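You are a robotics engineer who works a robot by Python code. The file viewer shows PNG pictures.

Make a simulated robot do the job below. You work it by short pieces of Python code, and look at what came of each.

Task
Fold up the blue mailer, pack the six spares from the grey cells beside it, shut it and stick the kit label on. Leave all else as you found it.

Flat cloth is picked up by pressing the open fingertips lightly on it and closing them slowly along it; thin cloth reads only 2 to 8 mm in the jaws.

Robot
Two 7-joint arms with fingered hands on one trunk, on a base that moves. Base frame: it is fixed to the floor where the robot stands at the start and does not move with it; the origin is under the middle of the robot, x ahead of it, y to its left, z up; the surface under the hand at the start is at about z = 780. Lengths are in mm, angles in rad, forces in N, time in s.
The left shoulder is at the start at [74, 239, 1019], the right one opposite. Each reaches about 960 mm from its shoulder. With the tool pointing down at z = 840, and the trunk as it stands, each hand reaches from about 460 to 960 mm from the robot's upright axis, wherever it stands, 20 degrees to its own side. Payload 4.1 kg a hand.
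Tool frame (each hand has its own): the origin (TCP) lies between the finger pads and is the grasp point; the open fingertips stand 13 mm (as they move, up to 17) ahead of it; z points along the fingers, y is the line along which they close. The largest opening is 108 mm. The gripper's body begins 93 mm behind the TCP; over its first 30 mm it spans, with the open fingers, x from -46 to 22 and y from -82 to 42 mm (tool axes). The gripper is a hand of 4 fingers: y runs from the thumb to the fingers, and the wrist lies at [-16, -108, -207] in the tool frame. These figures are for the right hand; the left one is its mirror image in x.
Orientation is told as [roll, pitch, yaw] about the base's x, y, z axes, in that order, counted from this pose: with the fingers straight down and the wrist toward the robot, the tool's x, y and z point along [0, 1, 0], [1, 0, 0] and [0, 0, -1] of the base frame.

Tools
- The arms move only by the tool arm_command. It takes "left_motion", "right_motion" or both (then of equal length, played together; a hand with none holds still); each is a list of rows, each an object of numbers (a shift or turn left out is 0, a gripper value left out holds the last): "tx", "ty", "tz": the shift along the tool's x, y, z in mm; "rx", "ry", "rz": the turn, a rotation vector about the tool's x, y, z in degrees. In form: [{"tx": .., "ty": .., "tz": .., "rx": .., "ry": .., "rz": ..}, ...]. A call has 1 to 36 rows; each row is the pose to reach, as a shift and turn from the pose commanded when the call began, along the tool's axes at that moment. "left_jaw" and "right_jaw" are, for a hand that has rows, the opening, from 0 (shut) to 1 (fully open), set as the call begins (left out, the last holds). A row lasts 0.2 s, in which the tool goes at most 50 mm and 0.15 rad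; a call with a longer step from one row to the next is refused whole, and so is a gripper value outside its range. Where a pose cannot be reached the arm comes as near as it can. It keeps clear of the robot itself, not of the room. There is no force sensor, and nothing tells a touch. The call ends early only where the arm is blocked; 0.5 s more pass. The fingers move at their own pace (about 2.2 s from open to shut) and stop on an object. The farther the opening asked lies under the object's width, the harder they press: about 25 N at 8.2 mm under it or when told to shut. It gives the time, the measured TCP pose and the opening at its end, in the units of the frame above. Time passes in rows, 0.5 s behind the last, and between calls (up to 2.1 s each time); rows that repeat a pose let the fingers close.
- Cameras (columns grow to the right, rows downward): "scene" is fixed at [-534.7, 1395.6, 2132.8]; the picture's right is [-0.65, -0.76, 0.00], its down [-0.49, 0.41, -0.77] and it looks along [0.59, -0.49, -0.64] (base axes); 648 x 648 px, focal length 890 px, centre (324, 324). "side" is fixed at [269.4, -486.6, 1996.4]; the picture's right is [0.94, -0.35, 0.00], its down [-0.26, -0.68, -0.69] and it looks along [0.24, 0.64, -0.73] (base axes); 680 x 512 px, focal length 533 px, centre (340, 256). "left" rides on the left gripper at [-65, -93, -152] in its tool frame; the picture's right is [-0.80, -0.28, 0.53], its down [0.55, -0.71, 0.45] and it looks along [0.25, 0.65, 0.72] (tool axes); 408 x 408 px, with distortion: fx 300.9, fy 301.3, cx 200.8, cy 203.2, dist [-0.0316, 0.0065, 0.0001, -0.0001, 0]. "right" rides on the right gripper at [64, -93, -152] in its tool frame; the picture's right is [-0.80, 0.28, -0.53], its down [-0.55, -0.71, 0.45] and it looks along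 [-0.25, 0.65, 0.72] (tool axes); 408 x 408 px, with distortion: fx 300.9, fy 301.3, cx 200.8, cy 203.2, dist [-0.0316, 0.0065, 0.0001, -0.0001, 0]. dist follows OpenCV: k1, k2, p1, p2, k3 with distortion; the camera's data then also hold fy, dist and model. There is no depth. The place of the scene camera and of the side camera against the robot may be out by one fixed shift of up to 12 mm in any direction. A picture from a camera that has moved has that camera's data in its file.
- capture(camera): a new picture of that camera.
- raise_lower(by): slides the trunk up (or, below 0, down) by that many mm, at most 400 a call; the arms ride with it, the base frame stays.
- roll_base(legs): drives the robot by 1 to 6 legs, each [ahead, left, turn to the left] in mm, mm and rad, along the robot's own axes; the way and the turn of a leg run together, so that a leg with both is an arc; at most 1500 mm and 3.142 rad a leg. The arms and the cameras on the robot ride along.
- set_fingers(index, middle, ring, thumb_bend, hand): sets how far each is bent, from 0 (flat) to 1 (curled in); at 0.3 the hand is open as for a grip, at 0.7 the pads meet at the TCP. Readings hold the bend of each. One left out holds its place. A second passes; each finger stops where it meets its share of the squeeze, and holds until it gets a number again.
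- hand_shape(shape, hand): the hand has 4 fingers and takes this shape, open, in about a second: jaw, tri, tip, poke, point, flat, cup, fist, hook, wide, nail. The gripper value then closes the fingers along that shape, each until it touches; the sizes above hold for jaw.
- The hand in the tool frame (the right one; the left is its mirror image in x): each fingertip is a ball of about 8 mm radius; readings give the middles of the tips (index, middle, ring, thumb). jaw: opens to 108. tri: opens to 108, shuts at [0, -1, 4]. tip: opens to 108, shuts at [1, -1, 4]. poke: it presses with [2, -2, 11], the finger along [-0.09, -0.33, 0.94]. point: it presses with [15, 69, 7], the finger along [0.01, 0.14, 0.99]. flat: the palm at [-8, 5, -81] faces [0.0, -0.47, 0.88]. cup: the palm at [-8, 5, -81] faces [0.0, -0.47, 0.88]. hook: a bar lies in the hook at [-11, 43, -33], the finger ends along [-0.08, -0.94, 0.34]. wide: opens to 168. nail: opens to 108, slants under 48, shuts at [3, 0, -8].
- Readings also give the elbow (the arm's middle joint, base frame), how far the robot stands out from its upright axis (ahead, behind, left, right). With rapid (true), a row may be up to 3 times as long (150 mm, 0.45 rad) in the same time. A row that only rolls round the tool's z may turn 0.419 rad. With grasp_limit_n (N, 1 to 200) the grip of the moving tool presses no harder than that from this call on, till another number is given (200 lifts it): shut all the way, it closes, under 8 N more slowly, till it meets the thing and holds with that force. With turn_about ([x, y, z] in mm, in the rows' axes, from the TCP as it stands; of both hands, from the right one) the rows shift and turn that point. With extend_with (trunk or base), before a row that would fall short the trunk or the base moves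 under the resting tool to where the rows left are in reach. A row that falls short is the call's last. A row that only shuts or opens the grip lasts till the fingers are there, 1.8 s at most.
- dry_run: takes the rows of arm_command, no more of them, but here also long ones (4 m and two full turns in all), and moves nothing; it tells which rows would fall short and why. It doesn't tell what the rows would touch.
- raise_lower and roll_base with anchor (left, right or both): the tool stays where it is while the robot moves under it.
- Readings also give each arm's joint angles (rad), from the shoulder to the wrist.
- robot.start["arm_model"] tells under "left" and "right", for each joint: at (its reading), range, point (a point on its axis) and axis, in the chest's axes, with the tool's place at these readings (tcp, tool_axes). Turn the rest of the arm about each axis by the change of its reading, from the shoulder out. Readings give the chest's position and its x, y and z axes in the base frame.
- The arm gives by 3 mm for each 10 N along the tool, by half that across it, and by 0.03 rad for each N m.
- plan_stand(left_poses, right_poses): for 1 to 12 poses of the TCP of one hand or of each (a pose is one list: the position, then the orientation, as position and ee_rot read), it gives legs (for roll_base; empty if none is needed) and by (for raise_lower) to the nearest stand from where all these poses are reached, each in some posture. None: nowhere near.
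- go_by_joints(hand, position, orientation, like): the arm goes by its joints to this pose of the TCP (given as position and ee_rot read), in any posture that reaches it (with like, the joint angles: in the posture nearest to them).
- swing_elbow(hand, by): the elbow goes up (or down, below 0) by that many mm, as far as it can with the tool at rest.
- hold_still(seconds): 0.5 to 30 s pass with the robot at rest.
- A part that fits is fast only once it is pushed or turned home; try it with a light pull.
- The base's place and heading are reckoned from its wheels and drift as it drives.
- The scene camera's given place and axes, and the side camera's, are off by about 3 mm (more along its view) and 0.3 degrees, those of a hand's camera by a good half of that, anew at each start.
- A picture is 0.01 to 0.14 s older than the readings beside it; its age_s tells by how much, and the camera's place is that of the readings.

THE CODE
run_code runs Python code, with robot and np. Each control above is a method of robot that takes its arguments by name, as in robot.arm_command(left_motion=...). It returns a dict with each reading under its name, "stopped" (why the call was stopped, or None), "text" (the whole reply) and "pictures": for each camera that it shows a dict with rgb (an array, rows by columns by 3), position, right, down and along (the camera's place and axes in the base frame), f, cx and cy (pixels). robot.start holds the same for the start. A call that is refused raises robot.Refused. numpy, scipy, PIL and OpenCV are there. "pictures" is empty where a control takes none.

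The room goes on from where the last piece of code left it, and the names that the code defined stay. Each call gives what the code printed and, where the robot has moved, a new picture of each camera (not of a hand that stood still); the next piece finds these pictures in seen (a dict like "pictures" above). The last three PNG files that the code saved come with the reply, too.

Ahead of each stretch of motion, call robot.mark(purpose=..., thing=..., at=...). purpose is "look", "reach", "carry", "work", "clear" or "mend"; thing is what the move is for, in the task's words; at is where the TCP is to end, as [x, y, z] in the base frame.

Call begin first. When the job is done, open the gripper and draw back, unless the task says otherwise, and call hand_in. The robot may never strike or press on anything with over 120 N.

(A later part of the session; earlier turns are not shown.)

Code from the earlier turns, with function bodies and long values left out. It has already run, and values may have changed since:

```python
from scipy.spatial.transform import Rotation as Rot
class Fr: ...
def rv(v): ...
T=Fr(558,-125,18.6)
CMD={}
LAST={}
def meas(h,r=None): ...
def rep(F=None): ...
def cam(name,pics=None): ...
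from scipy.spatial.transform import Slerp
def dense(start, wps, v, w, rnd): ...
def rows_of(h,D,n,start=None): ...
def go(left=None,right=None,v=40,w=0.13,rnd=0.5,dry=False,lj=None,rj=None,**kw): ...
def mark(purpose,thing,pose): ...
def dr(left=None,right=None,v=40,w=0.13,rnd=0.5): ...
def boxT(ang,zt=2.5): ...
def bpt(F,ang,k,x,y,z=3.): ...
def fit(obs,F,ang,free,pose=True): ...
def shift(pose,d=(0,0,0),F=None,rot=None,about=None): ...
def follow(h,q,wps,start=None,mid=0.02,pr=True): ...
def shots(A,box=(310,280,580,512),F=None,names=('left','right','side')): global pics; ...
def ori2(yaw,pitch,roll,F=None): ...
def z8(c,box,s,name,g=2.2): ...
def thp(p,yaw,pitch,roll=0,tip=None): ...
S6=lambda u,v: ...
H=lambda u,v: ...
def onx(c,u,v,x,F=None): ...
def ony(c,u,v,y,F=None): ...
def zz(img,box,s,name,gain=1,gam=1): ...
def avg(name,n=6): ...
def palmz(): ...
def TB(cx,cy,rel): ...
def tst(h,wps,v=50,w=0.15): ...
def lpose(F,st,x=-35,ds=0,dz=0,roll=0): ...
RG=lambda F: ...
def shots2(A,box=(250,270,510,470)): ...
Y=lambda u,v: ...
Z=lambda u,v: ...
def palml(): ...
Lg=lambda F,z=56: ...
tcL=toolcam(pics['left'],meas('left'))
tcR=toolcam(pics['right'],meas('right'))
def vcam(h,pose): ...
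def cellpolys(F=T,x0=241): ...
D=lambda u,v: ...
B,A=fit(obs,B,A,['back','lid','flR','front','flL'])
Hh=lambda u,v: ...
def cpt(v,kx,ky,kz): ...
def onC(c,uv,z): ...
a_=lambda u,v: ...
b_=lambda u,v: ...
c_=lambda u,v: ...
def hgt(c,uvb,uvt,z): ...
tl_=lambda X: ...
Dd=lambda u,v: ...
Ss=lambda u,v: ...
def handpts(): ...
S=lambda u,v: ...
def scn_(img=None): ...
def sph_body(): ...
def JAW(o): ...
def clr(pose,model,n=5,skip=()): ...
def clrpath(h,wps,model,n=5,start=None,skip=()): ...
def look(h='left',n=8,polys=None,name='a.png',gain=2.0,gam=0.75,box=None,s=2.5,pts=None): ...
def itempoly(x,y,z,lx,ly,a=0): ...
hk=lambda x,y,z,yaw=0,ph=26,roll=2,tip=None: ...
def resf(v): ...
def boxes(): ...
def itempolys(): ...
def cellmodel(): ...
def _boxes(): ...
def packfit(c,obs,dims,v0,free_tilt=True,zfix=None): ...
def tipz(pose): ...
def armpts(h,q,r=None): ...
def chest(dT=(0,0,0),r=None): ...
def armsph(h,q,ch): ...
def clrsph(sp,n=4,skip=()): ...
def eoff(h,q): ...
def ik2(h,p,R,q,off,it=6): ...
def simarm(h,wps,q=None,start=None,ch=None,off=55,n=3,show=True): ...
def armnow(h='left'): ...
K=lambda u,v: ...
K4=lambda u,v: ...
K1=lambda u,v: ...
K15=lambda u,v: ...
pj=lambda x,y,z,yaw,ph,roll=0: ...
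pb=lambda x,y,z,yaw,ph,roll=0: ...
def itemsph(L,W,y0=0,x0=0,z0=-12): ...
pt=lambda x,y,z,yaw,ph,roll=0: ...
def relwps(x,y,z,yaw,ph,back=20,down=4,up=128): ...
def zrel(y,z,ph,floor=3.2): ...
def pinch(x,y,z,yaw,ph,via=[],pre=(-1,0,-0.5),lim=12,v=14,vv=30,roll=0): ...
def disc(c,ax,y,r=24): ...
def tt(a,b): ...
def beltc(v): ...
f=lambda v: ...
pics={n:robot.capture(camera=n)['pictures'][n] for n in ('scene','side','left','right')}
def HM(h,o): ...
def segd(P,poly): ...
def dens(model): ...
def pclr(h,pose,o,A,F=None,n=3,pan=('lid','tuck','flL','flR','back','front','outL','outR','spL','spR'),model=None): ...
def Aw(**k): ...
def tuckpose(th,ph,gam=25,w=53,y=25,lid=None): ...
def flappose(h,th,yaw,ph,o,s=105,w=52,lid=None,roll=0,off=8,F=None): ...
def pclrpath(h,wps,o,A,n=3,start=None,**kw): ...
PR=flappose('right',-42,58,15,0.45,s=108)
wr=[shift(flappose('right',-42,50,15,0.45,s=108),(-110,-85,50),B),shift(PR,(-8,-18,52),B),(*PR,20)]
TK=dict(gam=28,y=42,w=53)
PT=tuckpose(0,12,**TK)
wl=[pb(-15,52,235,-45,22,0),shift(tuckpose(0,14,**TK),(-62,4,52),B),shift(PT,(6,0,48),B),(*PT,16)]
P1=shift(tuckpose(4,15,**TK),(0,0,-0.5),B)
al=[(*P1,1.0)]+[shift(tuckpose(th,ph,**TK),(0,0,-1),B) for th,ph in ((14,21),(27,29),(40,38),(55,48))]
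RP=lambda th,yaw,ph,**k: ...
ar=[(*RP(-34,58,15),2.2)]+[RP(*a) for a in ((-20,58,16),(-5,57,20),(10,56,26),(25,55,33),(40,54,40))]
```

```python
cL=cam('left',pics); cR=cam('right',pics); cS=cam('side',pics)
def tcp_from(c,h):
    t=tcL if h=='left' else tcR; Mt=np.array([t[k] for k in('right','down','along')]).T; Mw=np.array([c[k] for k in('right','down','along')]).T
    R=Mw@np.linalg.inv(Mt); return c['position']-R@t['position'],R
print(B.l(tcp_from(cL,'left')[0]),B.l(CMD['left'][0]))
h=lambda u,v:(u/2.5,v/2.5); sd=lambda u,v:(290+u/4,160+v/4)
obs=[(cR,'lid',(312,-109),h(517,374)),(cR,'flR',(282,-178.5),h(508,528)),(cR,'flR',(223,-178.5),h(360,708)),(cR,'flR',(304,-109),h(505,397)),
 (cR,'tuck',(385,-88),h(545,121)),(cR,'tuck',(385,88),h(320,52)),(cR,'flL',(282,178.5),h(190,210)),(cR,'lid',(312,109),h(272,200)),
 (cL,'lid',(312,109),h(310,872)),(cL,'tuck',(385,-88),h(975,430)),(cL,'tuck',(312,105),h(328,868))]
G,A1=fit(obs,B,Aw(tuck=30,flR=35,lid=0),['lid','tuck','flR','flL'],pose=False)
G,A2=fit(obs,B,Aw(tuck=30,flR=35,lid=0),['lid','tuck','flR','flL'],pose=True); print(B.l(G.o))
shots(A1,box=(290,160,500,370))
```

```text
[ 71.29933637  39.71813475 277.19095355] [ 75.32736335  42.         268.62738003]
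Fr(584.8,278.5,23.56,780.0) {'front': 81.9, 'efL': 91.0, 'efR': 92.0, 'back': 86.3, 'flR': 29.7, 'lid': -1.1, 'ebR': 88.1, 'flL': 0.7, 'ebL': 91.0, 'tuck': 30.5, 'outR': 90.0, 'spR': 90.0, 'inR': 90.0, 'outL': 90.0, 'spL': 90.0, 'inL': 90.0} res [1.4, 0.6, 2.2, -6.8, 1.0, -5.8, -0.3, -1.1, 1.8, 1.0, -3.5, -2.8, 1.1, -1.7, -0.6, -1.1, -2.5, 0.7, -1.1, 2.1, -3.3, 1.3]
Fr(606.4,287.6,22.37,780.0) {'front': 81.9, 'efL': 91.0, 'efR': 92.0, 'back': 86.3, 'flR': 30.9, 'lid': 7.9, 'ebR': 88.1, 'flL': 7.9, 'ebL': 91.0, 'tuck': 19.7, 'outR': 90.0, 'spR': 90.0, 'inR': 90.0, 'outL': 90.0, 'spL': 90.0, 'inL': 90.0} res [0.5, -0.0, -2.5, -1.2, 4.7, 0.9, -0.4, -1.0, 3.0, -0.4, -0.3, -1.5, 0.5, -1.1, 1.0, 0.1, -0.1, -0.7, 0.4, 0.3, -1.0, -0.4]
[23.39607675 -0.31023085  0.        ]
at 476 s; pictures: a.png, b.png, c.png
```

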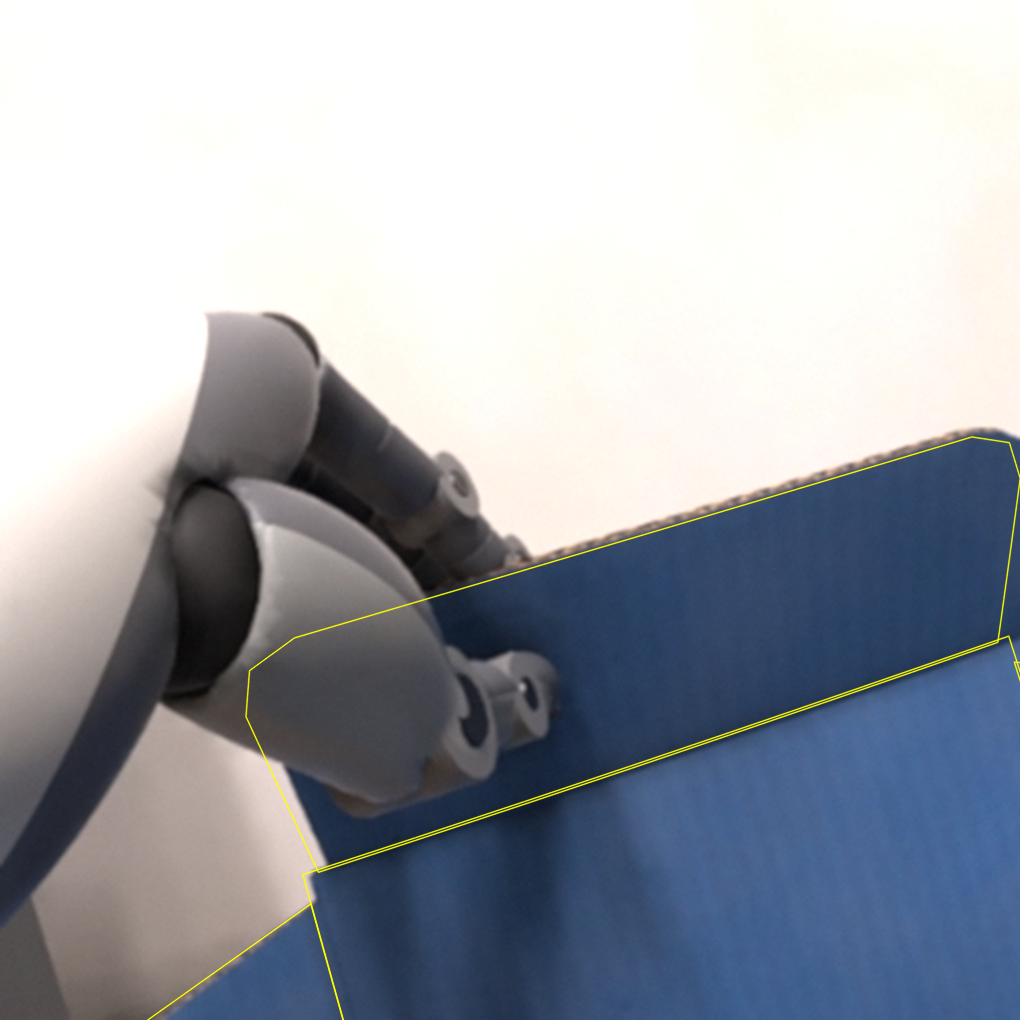

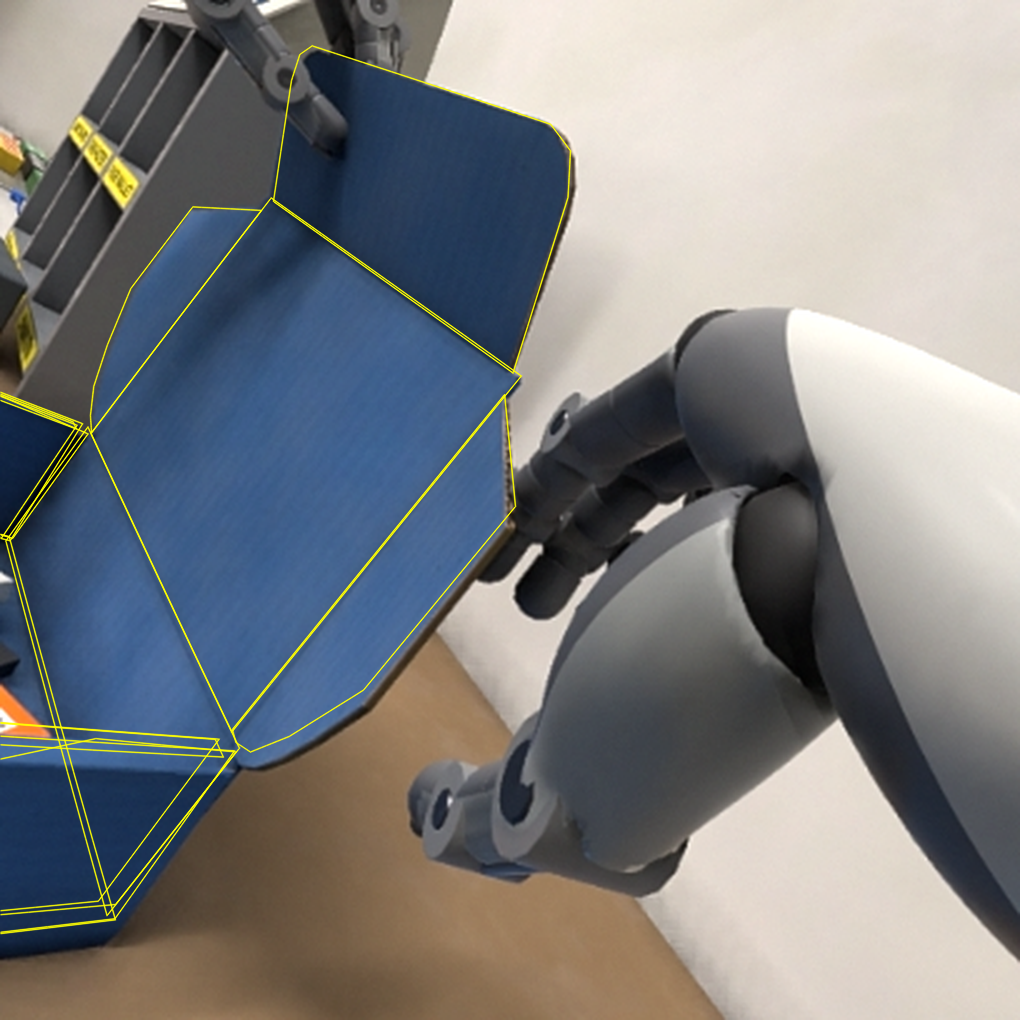

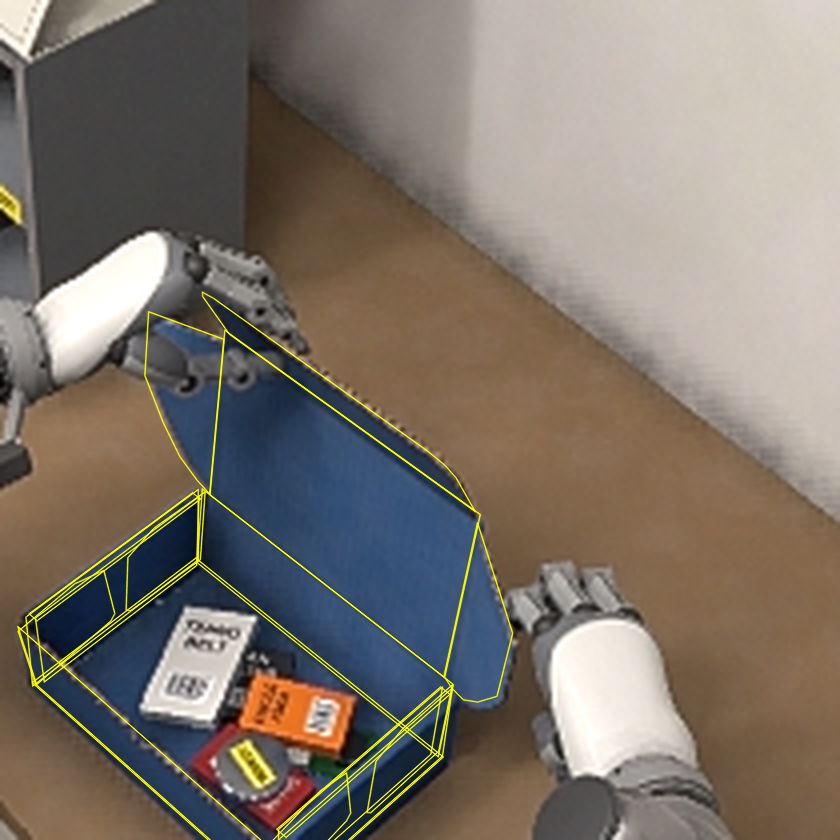

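```python
print(LAST['r']['right_fingertips'],LAST['r']['left_fingertips'])
TK=dict(gam=28,y=42,w=50)
al=[shift(tuckpose(60,54,**TK),(0,0,3),B),shift(tuckpose(72,61,**TK),(0,0,2),B)]
ar=[RP(50,53,43),RP(60,52,45)]
r=go(left=al,right=ar,v=5,w=0.06,rnd=0.3); rep(B); armnow()
shots(Aw(tuck=68,flR=58,lid=-6),box=(290,160,500,370))
```

```text
[[8.7, 31.4, 4.2], [-10.4, 31.7, 4.0], [-27.0, 32.8, -0.5], [-3.1, -31.7, 2.9]] [[-7.5, 8.3, 5.3], [9.5, 5.9, 4.3], [26.6, 3.5, 1.4], [-0.4, -6.8, 2.9]]
t 477.4 stopped None base [-7.5, 71.5, 0.173] chest z 1243.2
left tcp [ 65.3  40.8 263.5] err [-3.2 -1.2  5.8] [ 0.1 -0.3 -0.2] gap 1.0 bend [0.69, 0.7, 0.71, 0.69] 
   tips [[69.0, 30.6, 269.9], [75.4, 47.1, 264.7], [79.2, 65.0, 259.5], [64.1, 39.1, 256.4]] 
   q [0.187, 0.33, -0.4, 1.915, -0.829, -0.422, 1.351]
right tcp [  54.  -172.2  172.5] err [-1.5 -0.7 -0.9] [-0.2  0.2 -0.3] gap 48.1 bend [0.52, 0.52, 0.52, 0.51] 
   tips [[62.0, -146.6, 191.4], [77.9, -158.8, 191.9], [89.5, -171.0, 195.9], [43.7, -190.2, 148.1]] 
   q [0.579, 0.489, -0.363, 1.607, 1.609, -0.778, -0.845]
arm [(81.4, 'bF', 'fend'), (83.1, 'bL', 'fend'), (145.8, 'table', 'fore')] off 115 a6 [ 0.03 -0.47 -0.88]
at 477 s; pictures: scene, right, left, side, a.png, b.png, c.png
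```

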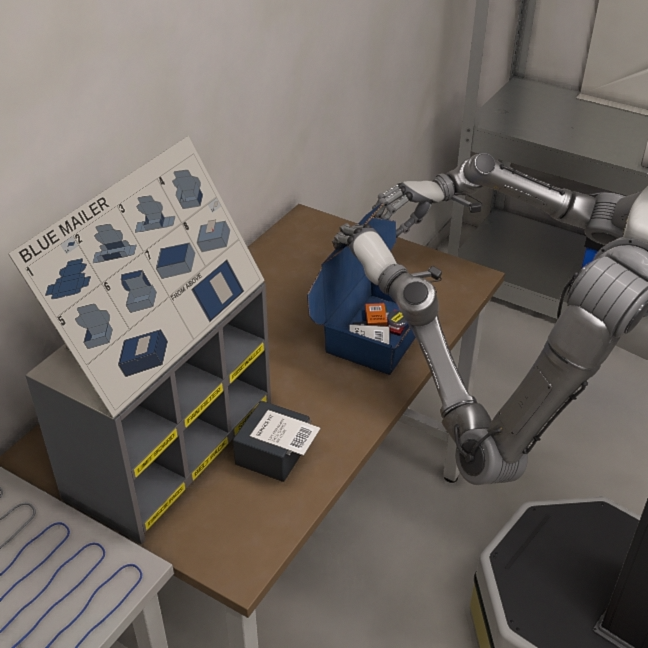

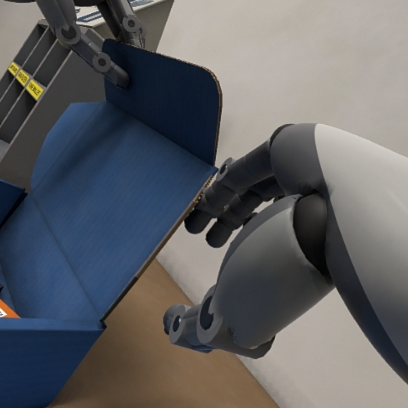

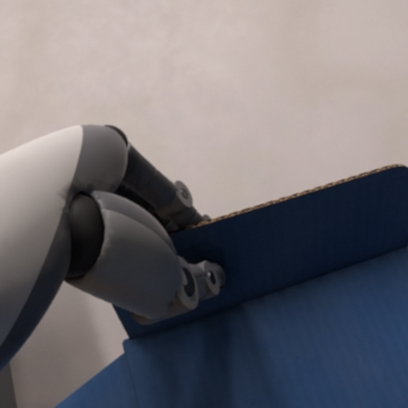

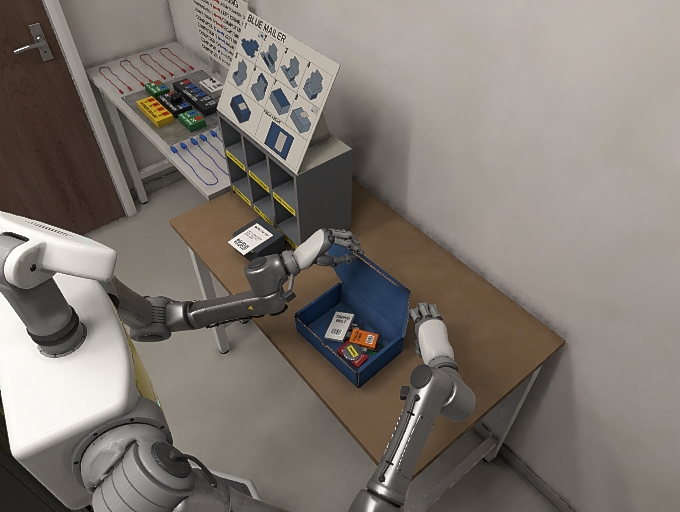

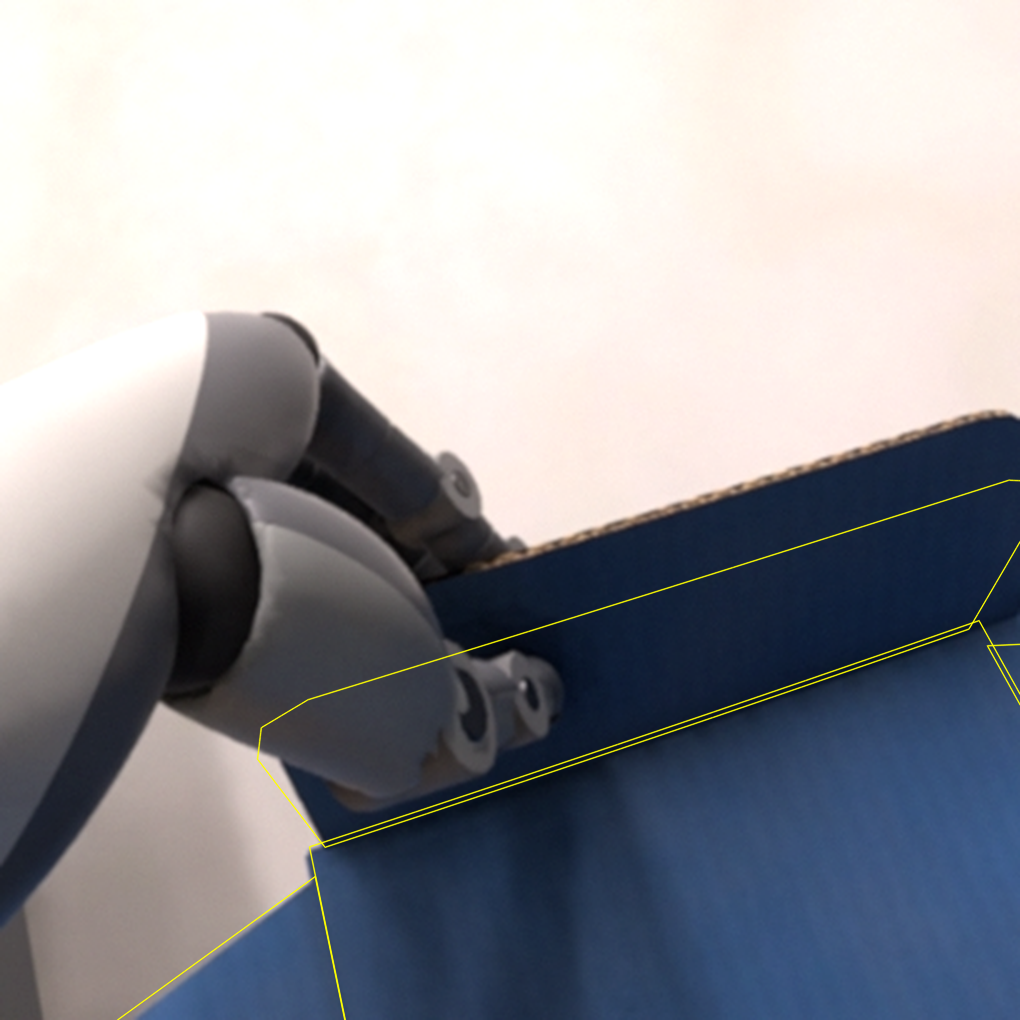

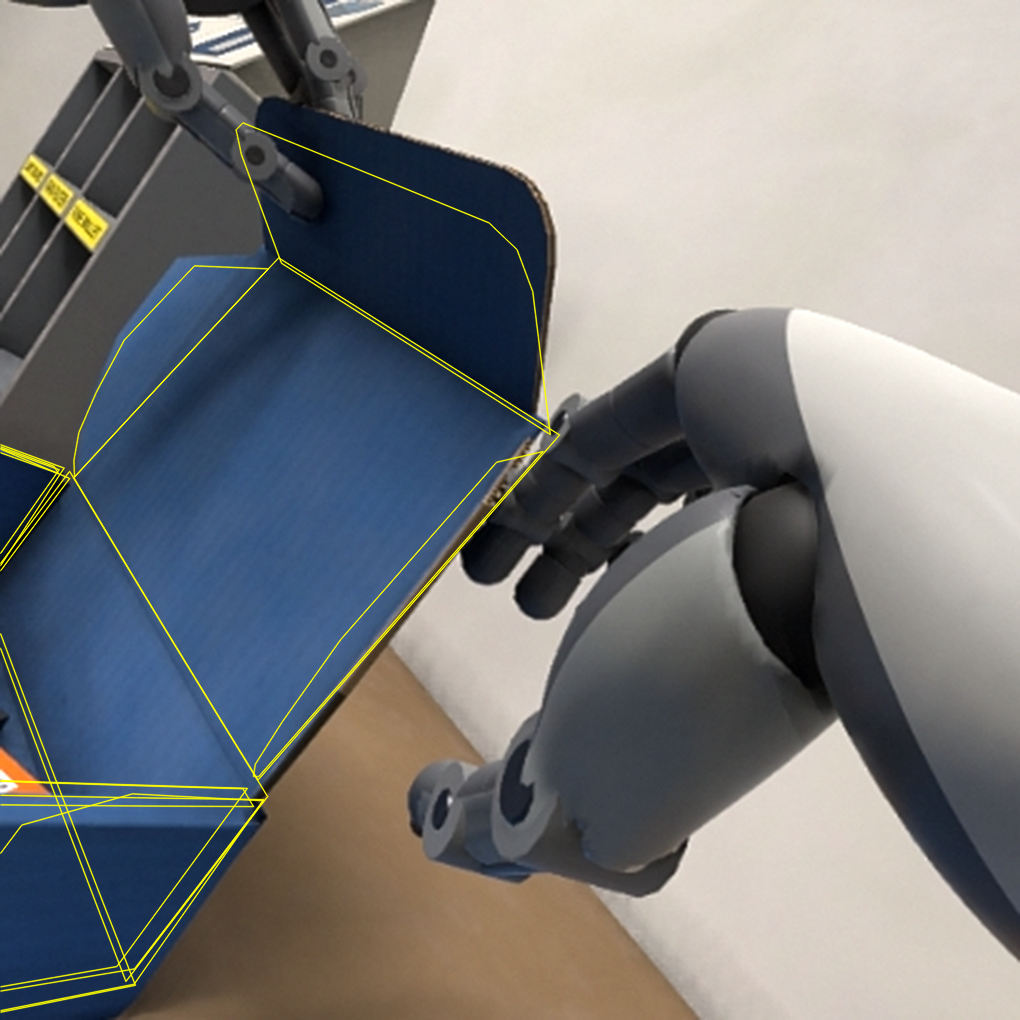

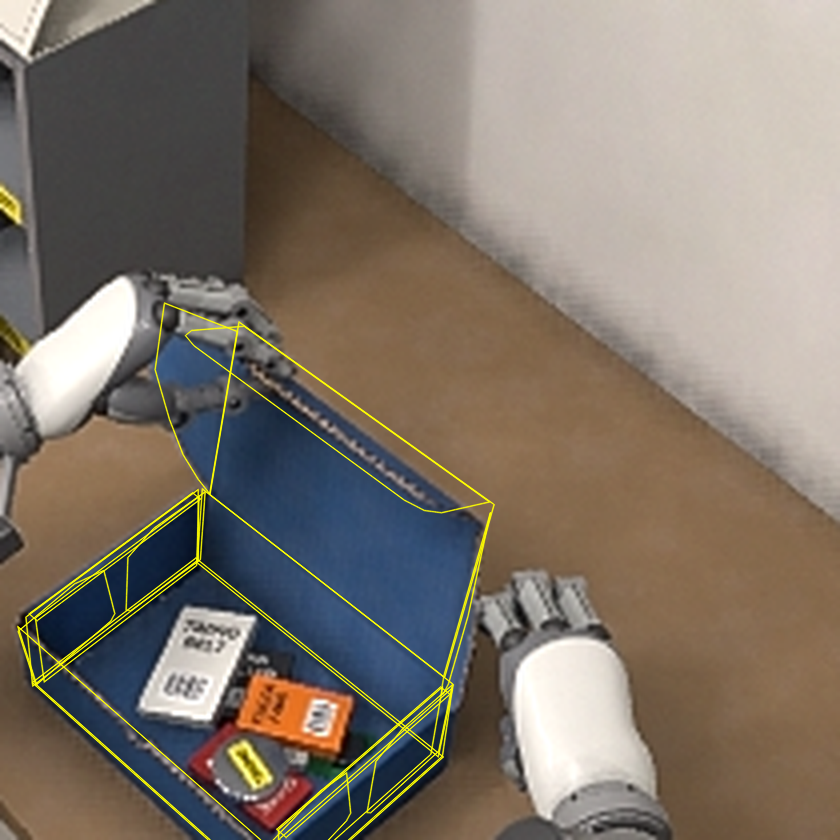

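```python
rep(B)
pics={n:robot.capture(camera=n)['pictures'][n] for n in ('scene','side','left','right')}
cL=cam('left',pics); cR=cam('right',pics); cS=cam('side',pics)
h=lambda u,v:(u/2.5,v/2.5); sd=lambda u,v:(290+u/4,160+v/4)
obs=[(cR,'lid',(312,-109),h(541,418)),(cR,'tuck',(385,-88),h(510,170)),(cR,'tuck',(385,88),h(275,99)),(cR,'flL',(282,178.5),h(178,258)),(cR,'lid',(312,109),h(265,252)),
 (cL,'lid',(312,109),h(306,853)),(cL,'tuck',(385,-88),h(985,413)),(cL,'tuck',(312,105),h(322,849)),
 (cS,'front',(-157,116.5),sd(16,628)),(cS,'lid',(157.5,109),sd(207,494)),(cS,'lid',(157.5,-109),sd(446,682)),(cS,'lid',(312,-109),sd(480,521))]
B1,A1=fit(obs,B,Aw(tuck=47,flR=52,lid=-2),['lid','tuck'],pose=True); print(B.l(B1.o))
Tf=boxT(A1); Rk,t=Tf['tuck']; p,R=meas('left'); tips=np.array(LAST['r']['left_fingertips'])@R.T+p
print(((B1.l(np.vstack([tips,p]))-t)@Rk-[312,0,1.4]).round(1))
shots(A1,box=(280,200,460,400),F=B1)
```

```text
t 477.4 stopped None base [-7.5, 71.5, 0.173] chest z 1243.2
left tcp [ 65.3  40.8 263.5] err [-3.2 -1.2  5.8] [ 0.1 -0.3 -0.2] gap 1.0 bend [0.69, 0.7, 0.71, 0.69] 
   tips [[69.0, 30.6, 269.9], [75.4, 47.1, 264.7], [79.2, 65.0, 259.5], [64.1, 39.1, 256.4]] 
   q [0.187, 0.33, -0.4, 1.915, -0.829, -0.422, 1.351]
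right tcp [  54.  -172.2  172.5] err [-1.5 -0.7 -0.9] [-0.2  0.2 -0.3] gap 48.1 bend [0.52, 0.52, 0.52, 0.51] 
   tips [[62.0, -146.6, 191.4], [77.9, -158.8, 191.9], [89.5, -171.0, 195.9], [43.7, -190.2, 148.1]] 
   q [0.579, 0.489, -0.363, 1.607, 1.609, -0.778, -0.845]
Fr(581.1,277.6,22.39,780.0) {'front': 81.9, 'efL': 91.0, 'efR': 92.0, 'back': 86.3, 'flR': 52.0, 'lid': -2.8, 'ebR': 88.1, 'flL': -2.8, 'ebL': 91.0, 'tuck': 48.7, 'outR': 90.0, 'spR': 90.0, 'inR': 90.0, 'outL': 90.0, 'spL': 90.0, 'inL': 90.0} res [0.9, -0.7, 3.5, 0.5, -2.8, -2.3, 3.6, -0.2, 0.3, -3.2, -0.1, -1.6, -0.1, 0.4, -0.1, -0.5, -1.1, -1.2, 0.7, 0.9, -2.8, 0.5, -0.1, -1.5]
[-3.8139163   0.65606023  0.        ]
[[46.7 31.4 -2.7]
 [38.9 48.1 -3.8]
 [32.7 66.  -2.8]
 [40.2 39.8 10.1]
 [44.7 41.6  4.5]]
at 477 s; pictures: a.png, b.png, c.png
```

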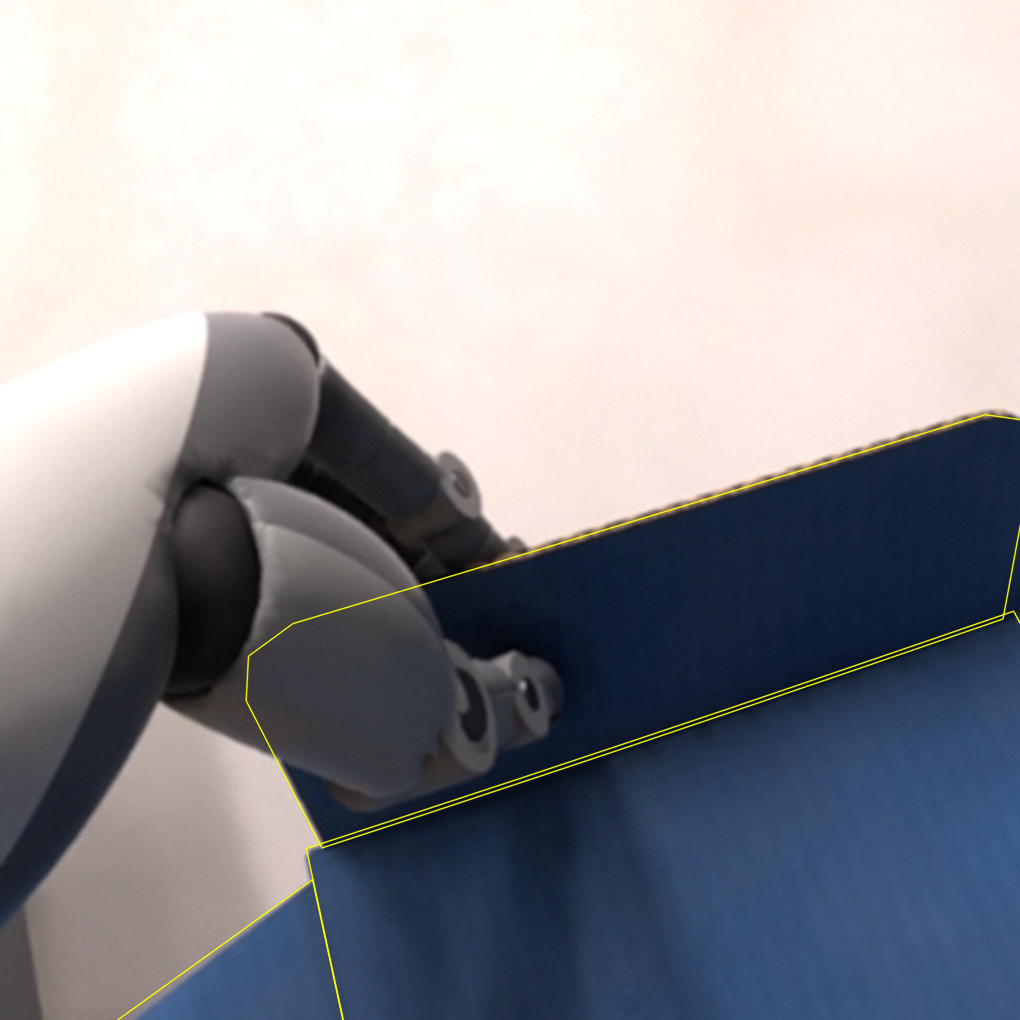

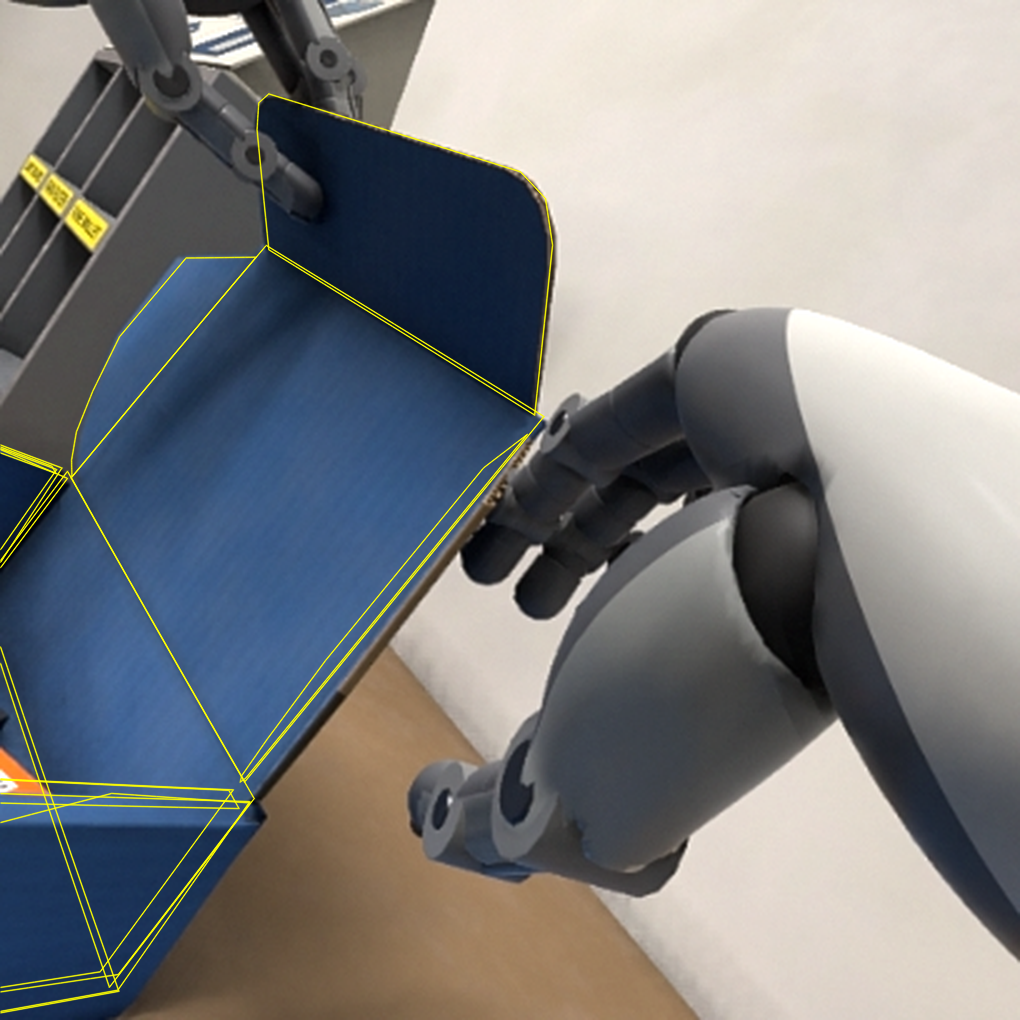

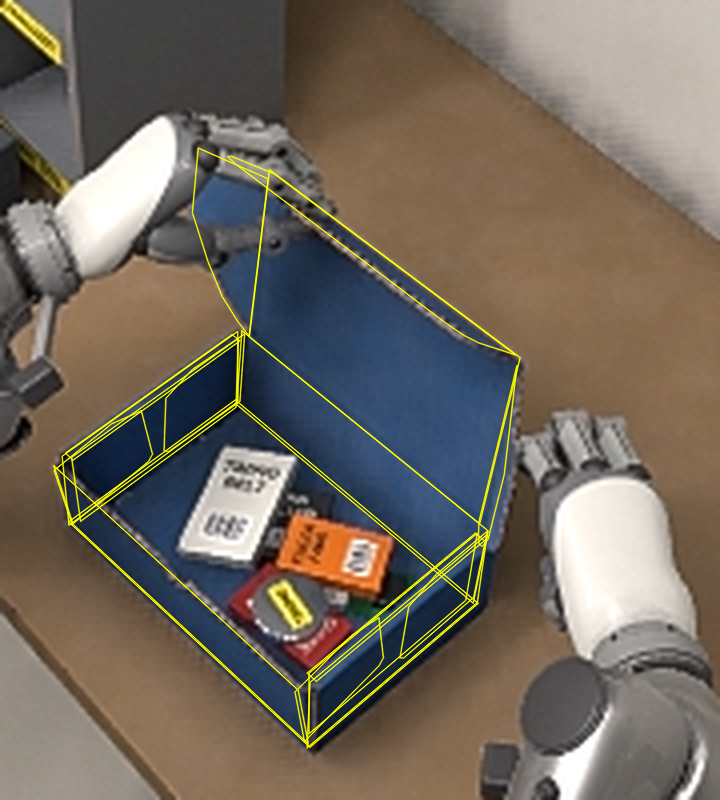

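```python
B=Fr(581.1,277.0,22.6); A=dict(A1); A['tuck']=53; A['flR']=32
YH={'left':110.0,'right':112.0}
def lidfr(a,F=None):
    F=F or B; Rk,t=boxT(a)['lid']; o=F.w(Rk@np.array([157.5,0,1.4])+t); M_=F.R@Rk
    return o,M_[:,0],M_[:,1],M_[:,2]      # origin, along lid, left, inner normal
def sideR(h,a,tilt,turn=0,skew=0,F=None):
    o,u,yv,n=lidfr(a,F); sg=1 if h=='left' else -1
    z=-sg*yv*np.cos(np.radians(tilt))-u*np.sin(np.radians(tilt)); y=-n; R=np.array([np.cross(y,z),y,z]).T
    return rv(u*np.radians(turn*sg))@R@rv([0,0,np.radians(skew*sg)])
def thumbpose(h,a,th,o_,tilt,turn=0,skew=0,s=100,w=52,F=None):
    o,u,yv,n=lidfr(a,F); sg=1 if h=='left' else -1; t=np.radians(th); lat=sg*yv
    X=o+s*u+lat*(YH[h]+w*np.cos(t)+9*np.sin(t))+n*(w*np.sin(t)-9*np.cos(t)); R=sideR(h,a,tilt,turn,skew,F)
    return X-R@np.array([sg*(-1+8*o_),-(54*o_+9),3]),R
def gripside(h,a,tilt,skew=0,s=100,m=47,F=None):
    o,u,yv,n=lidfr(a,F); sg=1 if h=='left' else -1
    return o+s*u+sg*yv*(YH[h]-m)+n*1.3, sideR(h,a,tilt,0,skew,F)
AT=Aw(lid=-8,tuck=103)
def tk(th,ph,lid,d=(1.5,0,-4.5)): return shift((bpt(B,Aw(tuck=th,lid=lid),'tuck',312+44,41.6,2.4),ori2(1,ph,0,B)@rv([0,-np.radians(28),0])),d,B)
print(B.l(tk(53,61,-2.8,(0,0,0))[0]),B.l(meas('left')[0]))
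al=[tk(66,66,-4.5),tk(80,71,-6),tk(92,74,-7),tk(103,76,-8)]
for off in (70,115,160): simarm('left',al,off=off)
P0=thumbpose('right',AT,8,0.45,25)
Rm=Rot.from_matrix(np.array([CMD['right'][1],P0[1]])); Rh=Slerp([0,1],Rm)
ar=[(B.w((80,-198,176)),Rh(0.3).as_matrix()),(B.w((115,-205,177)),Rh(0.75).as_matrix()),shift(P0,(2,-18,0),B),(*P0,12)]
print(B.l(P0[0]),T.l(P0[0]+P0[1]@[-16,-108,-207]))
for f,l in ((22,-8),(35,-8),(35,-3)): print(pclrpath('right',ar[1:],0.45,Aw(lid=l,tuck=100,flR=f),start=ar[0]))
print(dr(left=al,right=ar)); follow('right',np.array(LAST['r']['right_joint angles']),ar)
for th in (20,45,70,95,115):
    P=thumbpose('right',AT,th,0.45,25); print(th,B.l(P[0]).round(),pclr('right',P,0.45,dict(AT,flR=th),n=4))
for sk in (-9,0,9):
    P=gripside('right',AT,25,sk); o,u,yv,n=lidfr(AT); tp_=np.array([[9,9.5,4],[-10,8,4],[-27,3.5,1]])@P[1].T+P[0]; print(sk,((tp_-o)@n).round(1),pclr('right',P,0.05,dict(AT,flR=177),n=4))
```

```text
[ 69.10275496  41.6        262.98114936] [ 68.64703924  41.83149535 263.5       ]
  q [0.07, -0.02, -0.16, 1.93, 0.56, -0.01, -0.44] a6 [-0.48, -0.73, 0.49] elbow [-551.0, -345.0, 84.0] err 0.0 [(36.4, 'bF', 'fend'), (39.6, 'bL', 'fend'), (106.1, 'table', 'fore')]
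  q [0.07, -0.02, -0.15, 1.95, 0.64, -0.02, -0.52] a6 [-0.49, -0.68, 0.55] elbow [-551.0, -345.0, 84.0] err 0.0 [(39.6, 'bF', 'fend'), (42.9, 'bL', 'fend'), (108.6, 'table', 'fore')]
  q [0.2, 0.46, -0.38, 1.64, -2.07, -0.42, 2.63] a6 [0.49, 0.68, -0.54] elbow [-476.0, -186.0, 129.0] err 0.0 [(37.6, 'bL', 'fend'), (38.4, 'bF', 'fend'), (81.0, 'table', 'fend')]
[ 139.48096805 -166.36661336  174.17555834] [223.71456326  17.16642346 267.57018984]
[(8.0, 'flR', 'idx+'), (46.4, 'lid', 'tht'), (71.2, 'tuck', 'tht')]
[(22.7, 'flR', 'idx'), (46.4, 'lid', 'tht'), (71.2, 'tuck', 'tht')]
[(31.0, 'flR', 'idx'), (47.3, 'lid', 'tht'), (72.4, 'tuck', 'idx+')]
n=16 every row is in reach
q [ 0.92  0.41 -0.49  1.06  1.56 -0.95  0.55] worst margin 0.81 err 0.0 elbow [ 451. -179. 1059.]
20 [ 129. -166.  176.] [(-0.8, 'flR', 'thi'), (46.3, 'lid', 'tht'), (68.6, 'tuck', 'tht'), (100.7, 'outR', 'tht')]
45 [ 108. -157.  181.] [(1.7, 'flR', 'tht'), (44.1, 'lid', 'idx'), (58.9, 'tuck', 'tht'), (91.0, 'back', 'rng')]
70 [  93. -140.  184.] [(2.4, 'flR', 'tht'), (21.3, 'lid', 'idx'), (44.9, 'tuck', 'tht'), (78.6, 'back', 'rng')]
95 [  86. -118.  185.] [(2.5, 'flR', 'tht'), (3.7, 'lid', 'idx'), (31.6, 'tuck', 'tht+'), (71.0, 'back', 'rng')]
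115 [  88. -100.  185.] [(2.2, 'flR', 'tht'), (5.3, 'lid', 'idx'), (20.3, 'tuck', 'thi+'), (70.2, 'back', 'rng')]
-9 [-9.5 -5.   2.1] [(-4.5, 'lid', 'rng'), (-2.7, 'flR', 'rng'), (-1.3, 'tuck', 'thm+'), (64.2, 'back', 'rng')]
0 [-8.2 -6.7 -2.2] [(0.0, 'lid', 'mid'), (0.9, 'flR', 'tht'), (3.7, 'tuck', 'thm+'), (65.8, 'back', 'rng')]
9 [-6.7 -8.2 -6.4] [(-1.5, 'lid', 'idx'), (0.9, 'flR', 'tht'), (9.1, 'tuck', 'thm+'), (68.2, 'back', 'rng')]
at 477 s; pictures: scene, side
```

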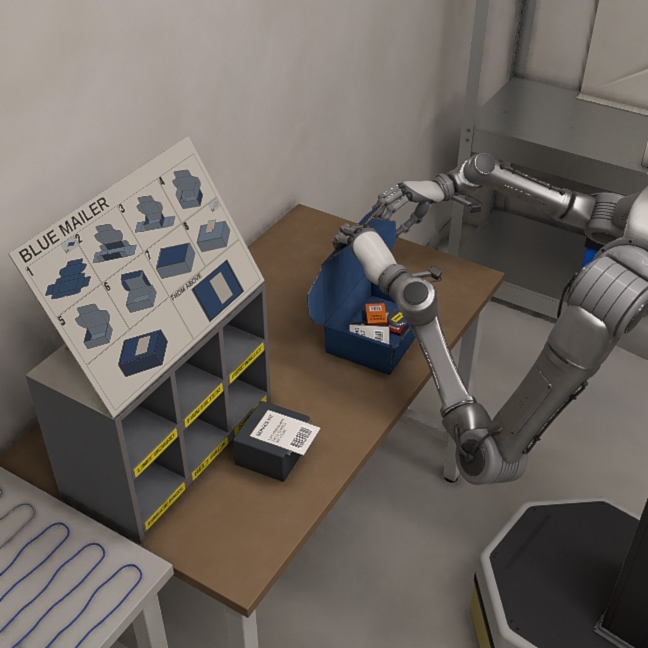

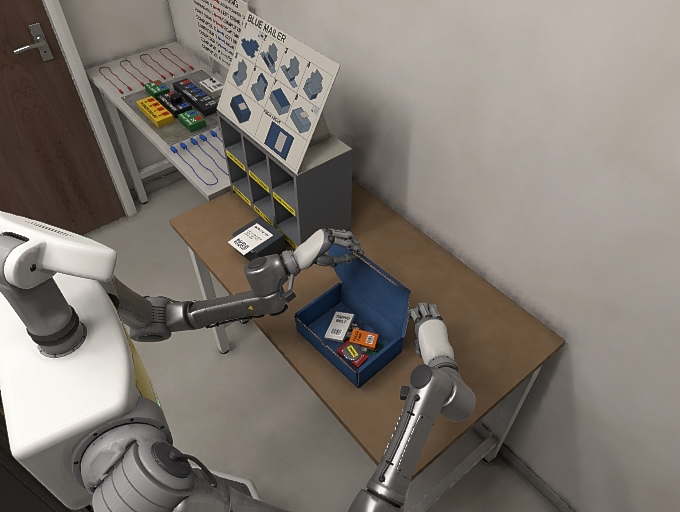

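```python
P0=thumbpose('right',AT,12,0.45,20,s=96)
Rh=Slerp([0,1],Rot.from_matrix(np.array([CMD['right'][1],P0[1]])))
ar=[(B.w((84,-198,174)),Rh(0.3).as_matrix()),(B.w((116,-203,173)),Rh(0.75).as_matrix()),shift(P0,(1,-16,0),B),(*P0,12)]
mark('work','mailer lid: fold the tuck',al[-1])
r=go(left=al,right=ar,v=25,w=0.13,rnd=0.4,grasp_limit_n=28); rep(B); armnow()
shots(dict(AT,flR=30),box=(280,200,460,400))
```

```text
t 482.3 stopped None base [-7.5, 71.5, 0.173] chest z 1244.0
left tcp [ 73.2  41.  230.9] err [ 0.2 -0.6  6.2] [ 0.3 -0.5  0. ] gap 1.9 bend [0.71, 0.7, 0.7, 0.68] 
   tips [[71.6, 30.8, 234.5], [83.5, 48.8, 235.9], [85.8, 66.1, 236.4], [72.8, 39.4, 221.1]] 
   q [0.262, 0.567, -0.546, 1.653, -1.84, -0.574, 2.487]
right tcp [ 135.1 -166.5  170.7] err [ 0.1  0.2 -0.2] [-0.   0.1 -0.1] gap 48.9 bend [0.52, 0.52, 0.52, 0.51] 
   tips [[168.1, -159.6, 171.0], [163.8, -166.4, 153.3], [162.0, -176.3, 139.3], [103.3, -164.8, 173.4]] 
   q [0.878, 0.429, -0.485, 1.091, 1.641, -0.911, 0.536]
arm [(39.9, 'bL', 'fore'), (41.1, 'bF', 'fore'), (81.6, 'table', 'fend')] off 193 a6 [ 0.52  0.58 -0.63]
at 482 s; pictures: scene, right, left, side, a.png, b.png, c.png
```

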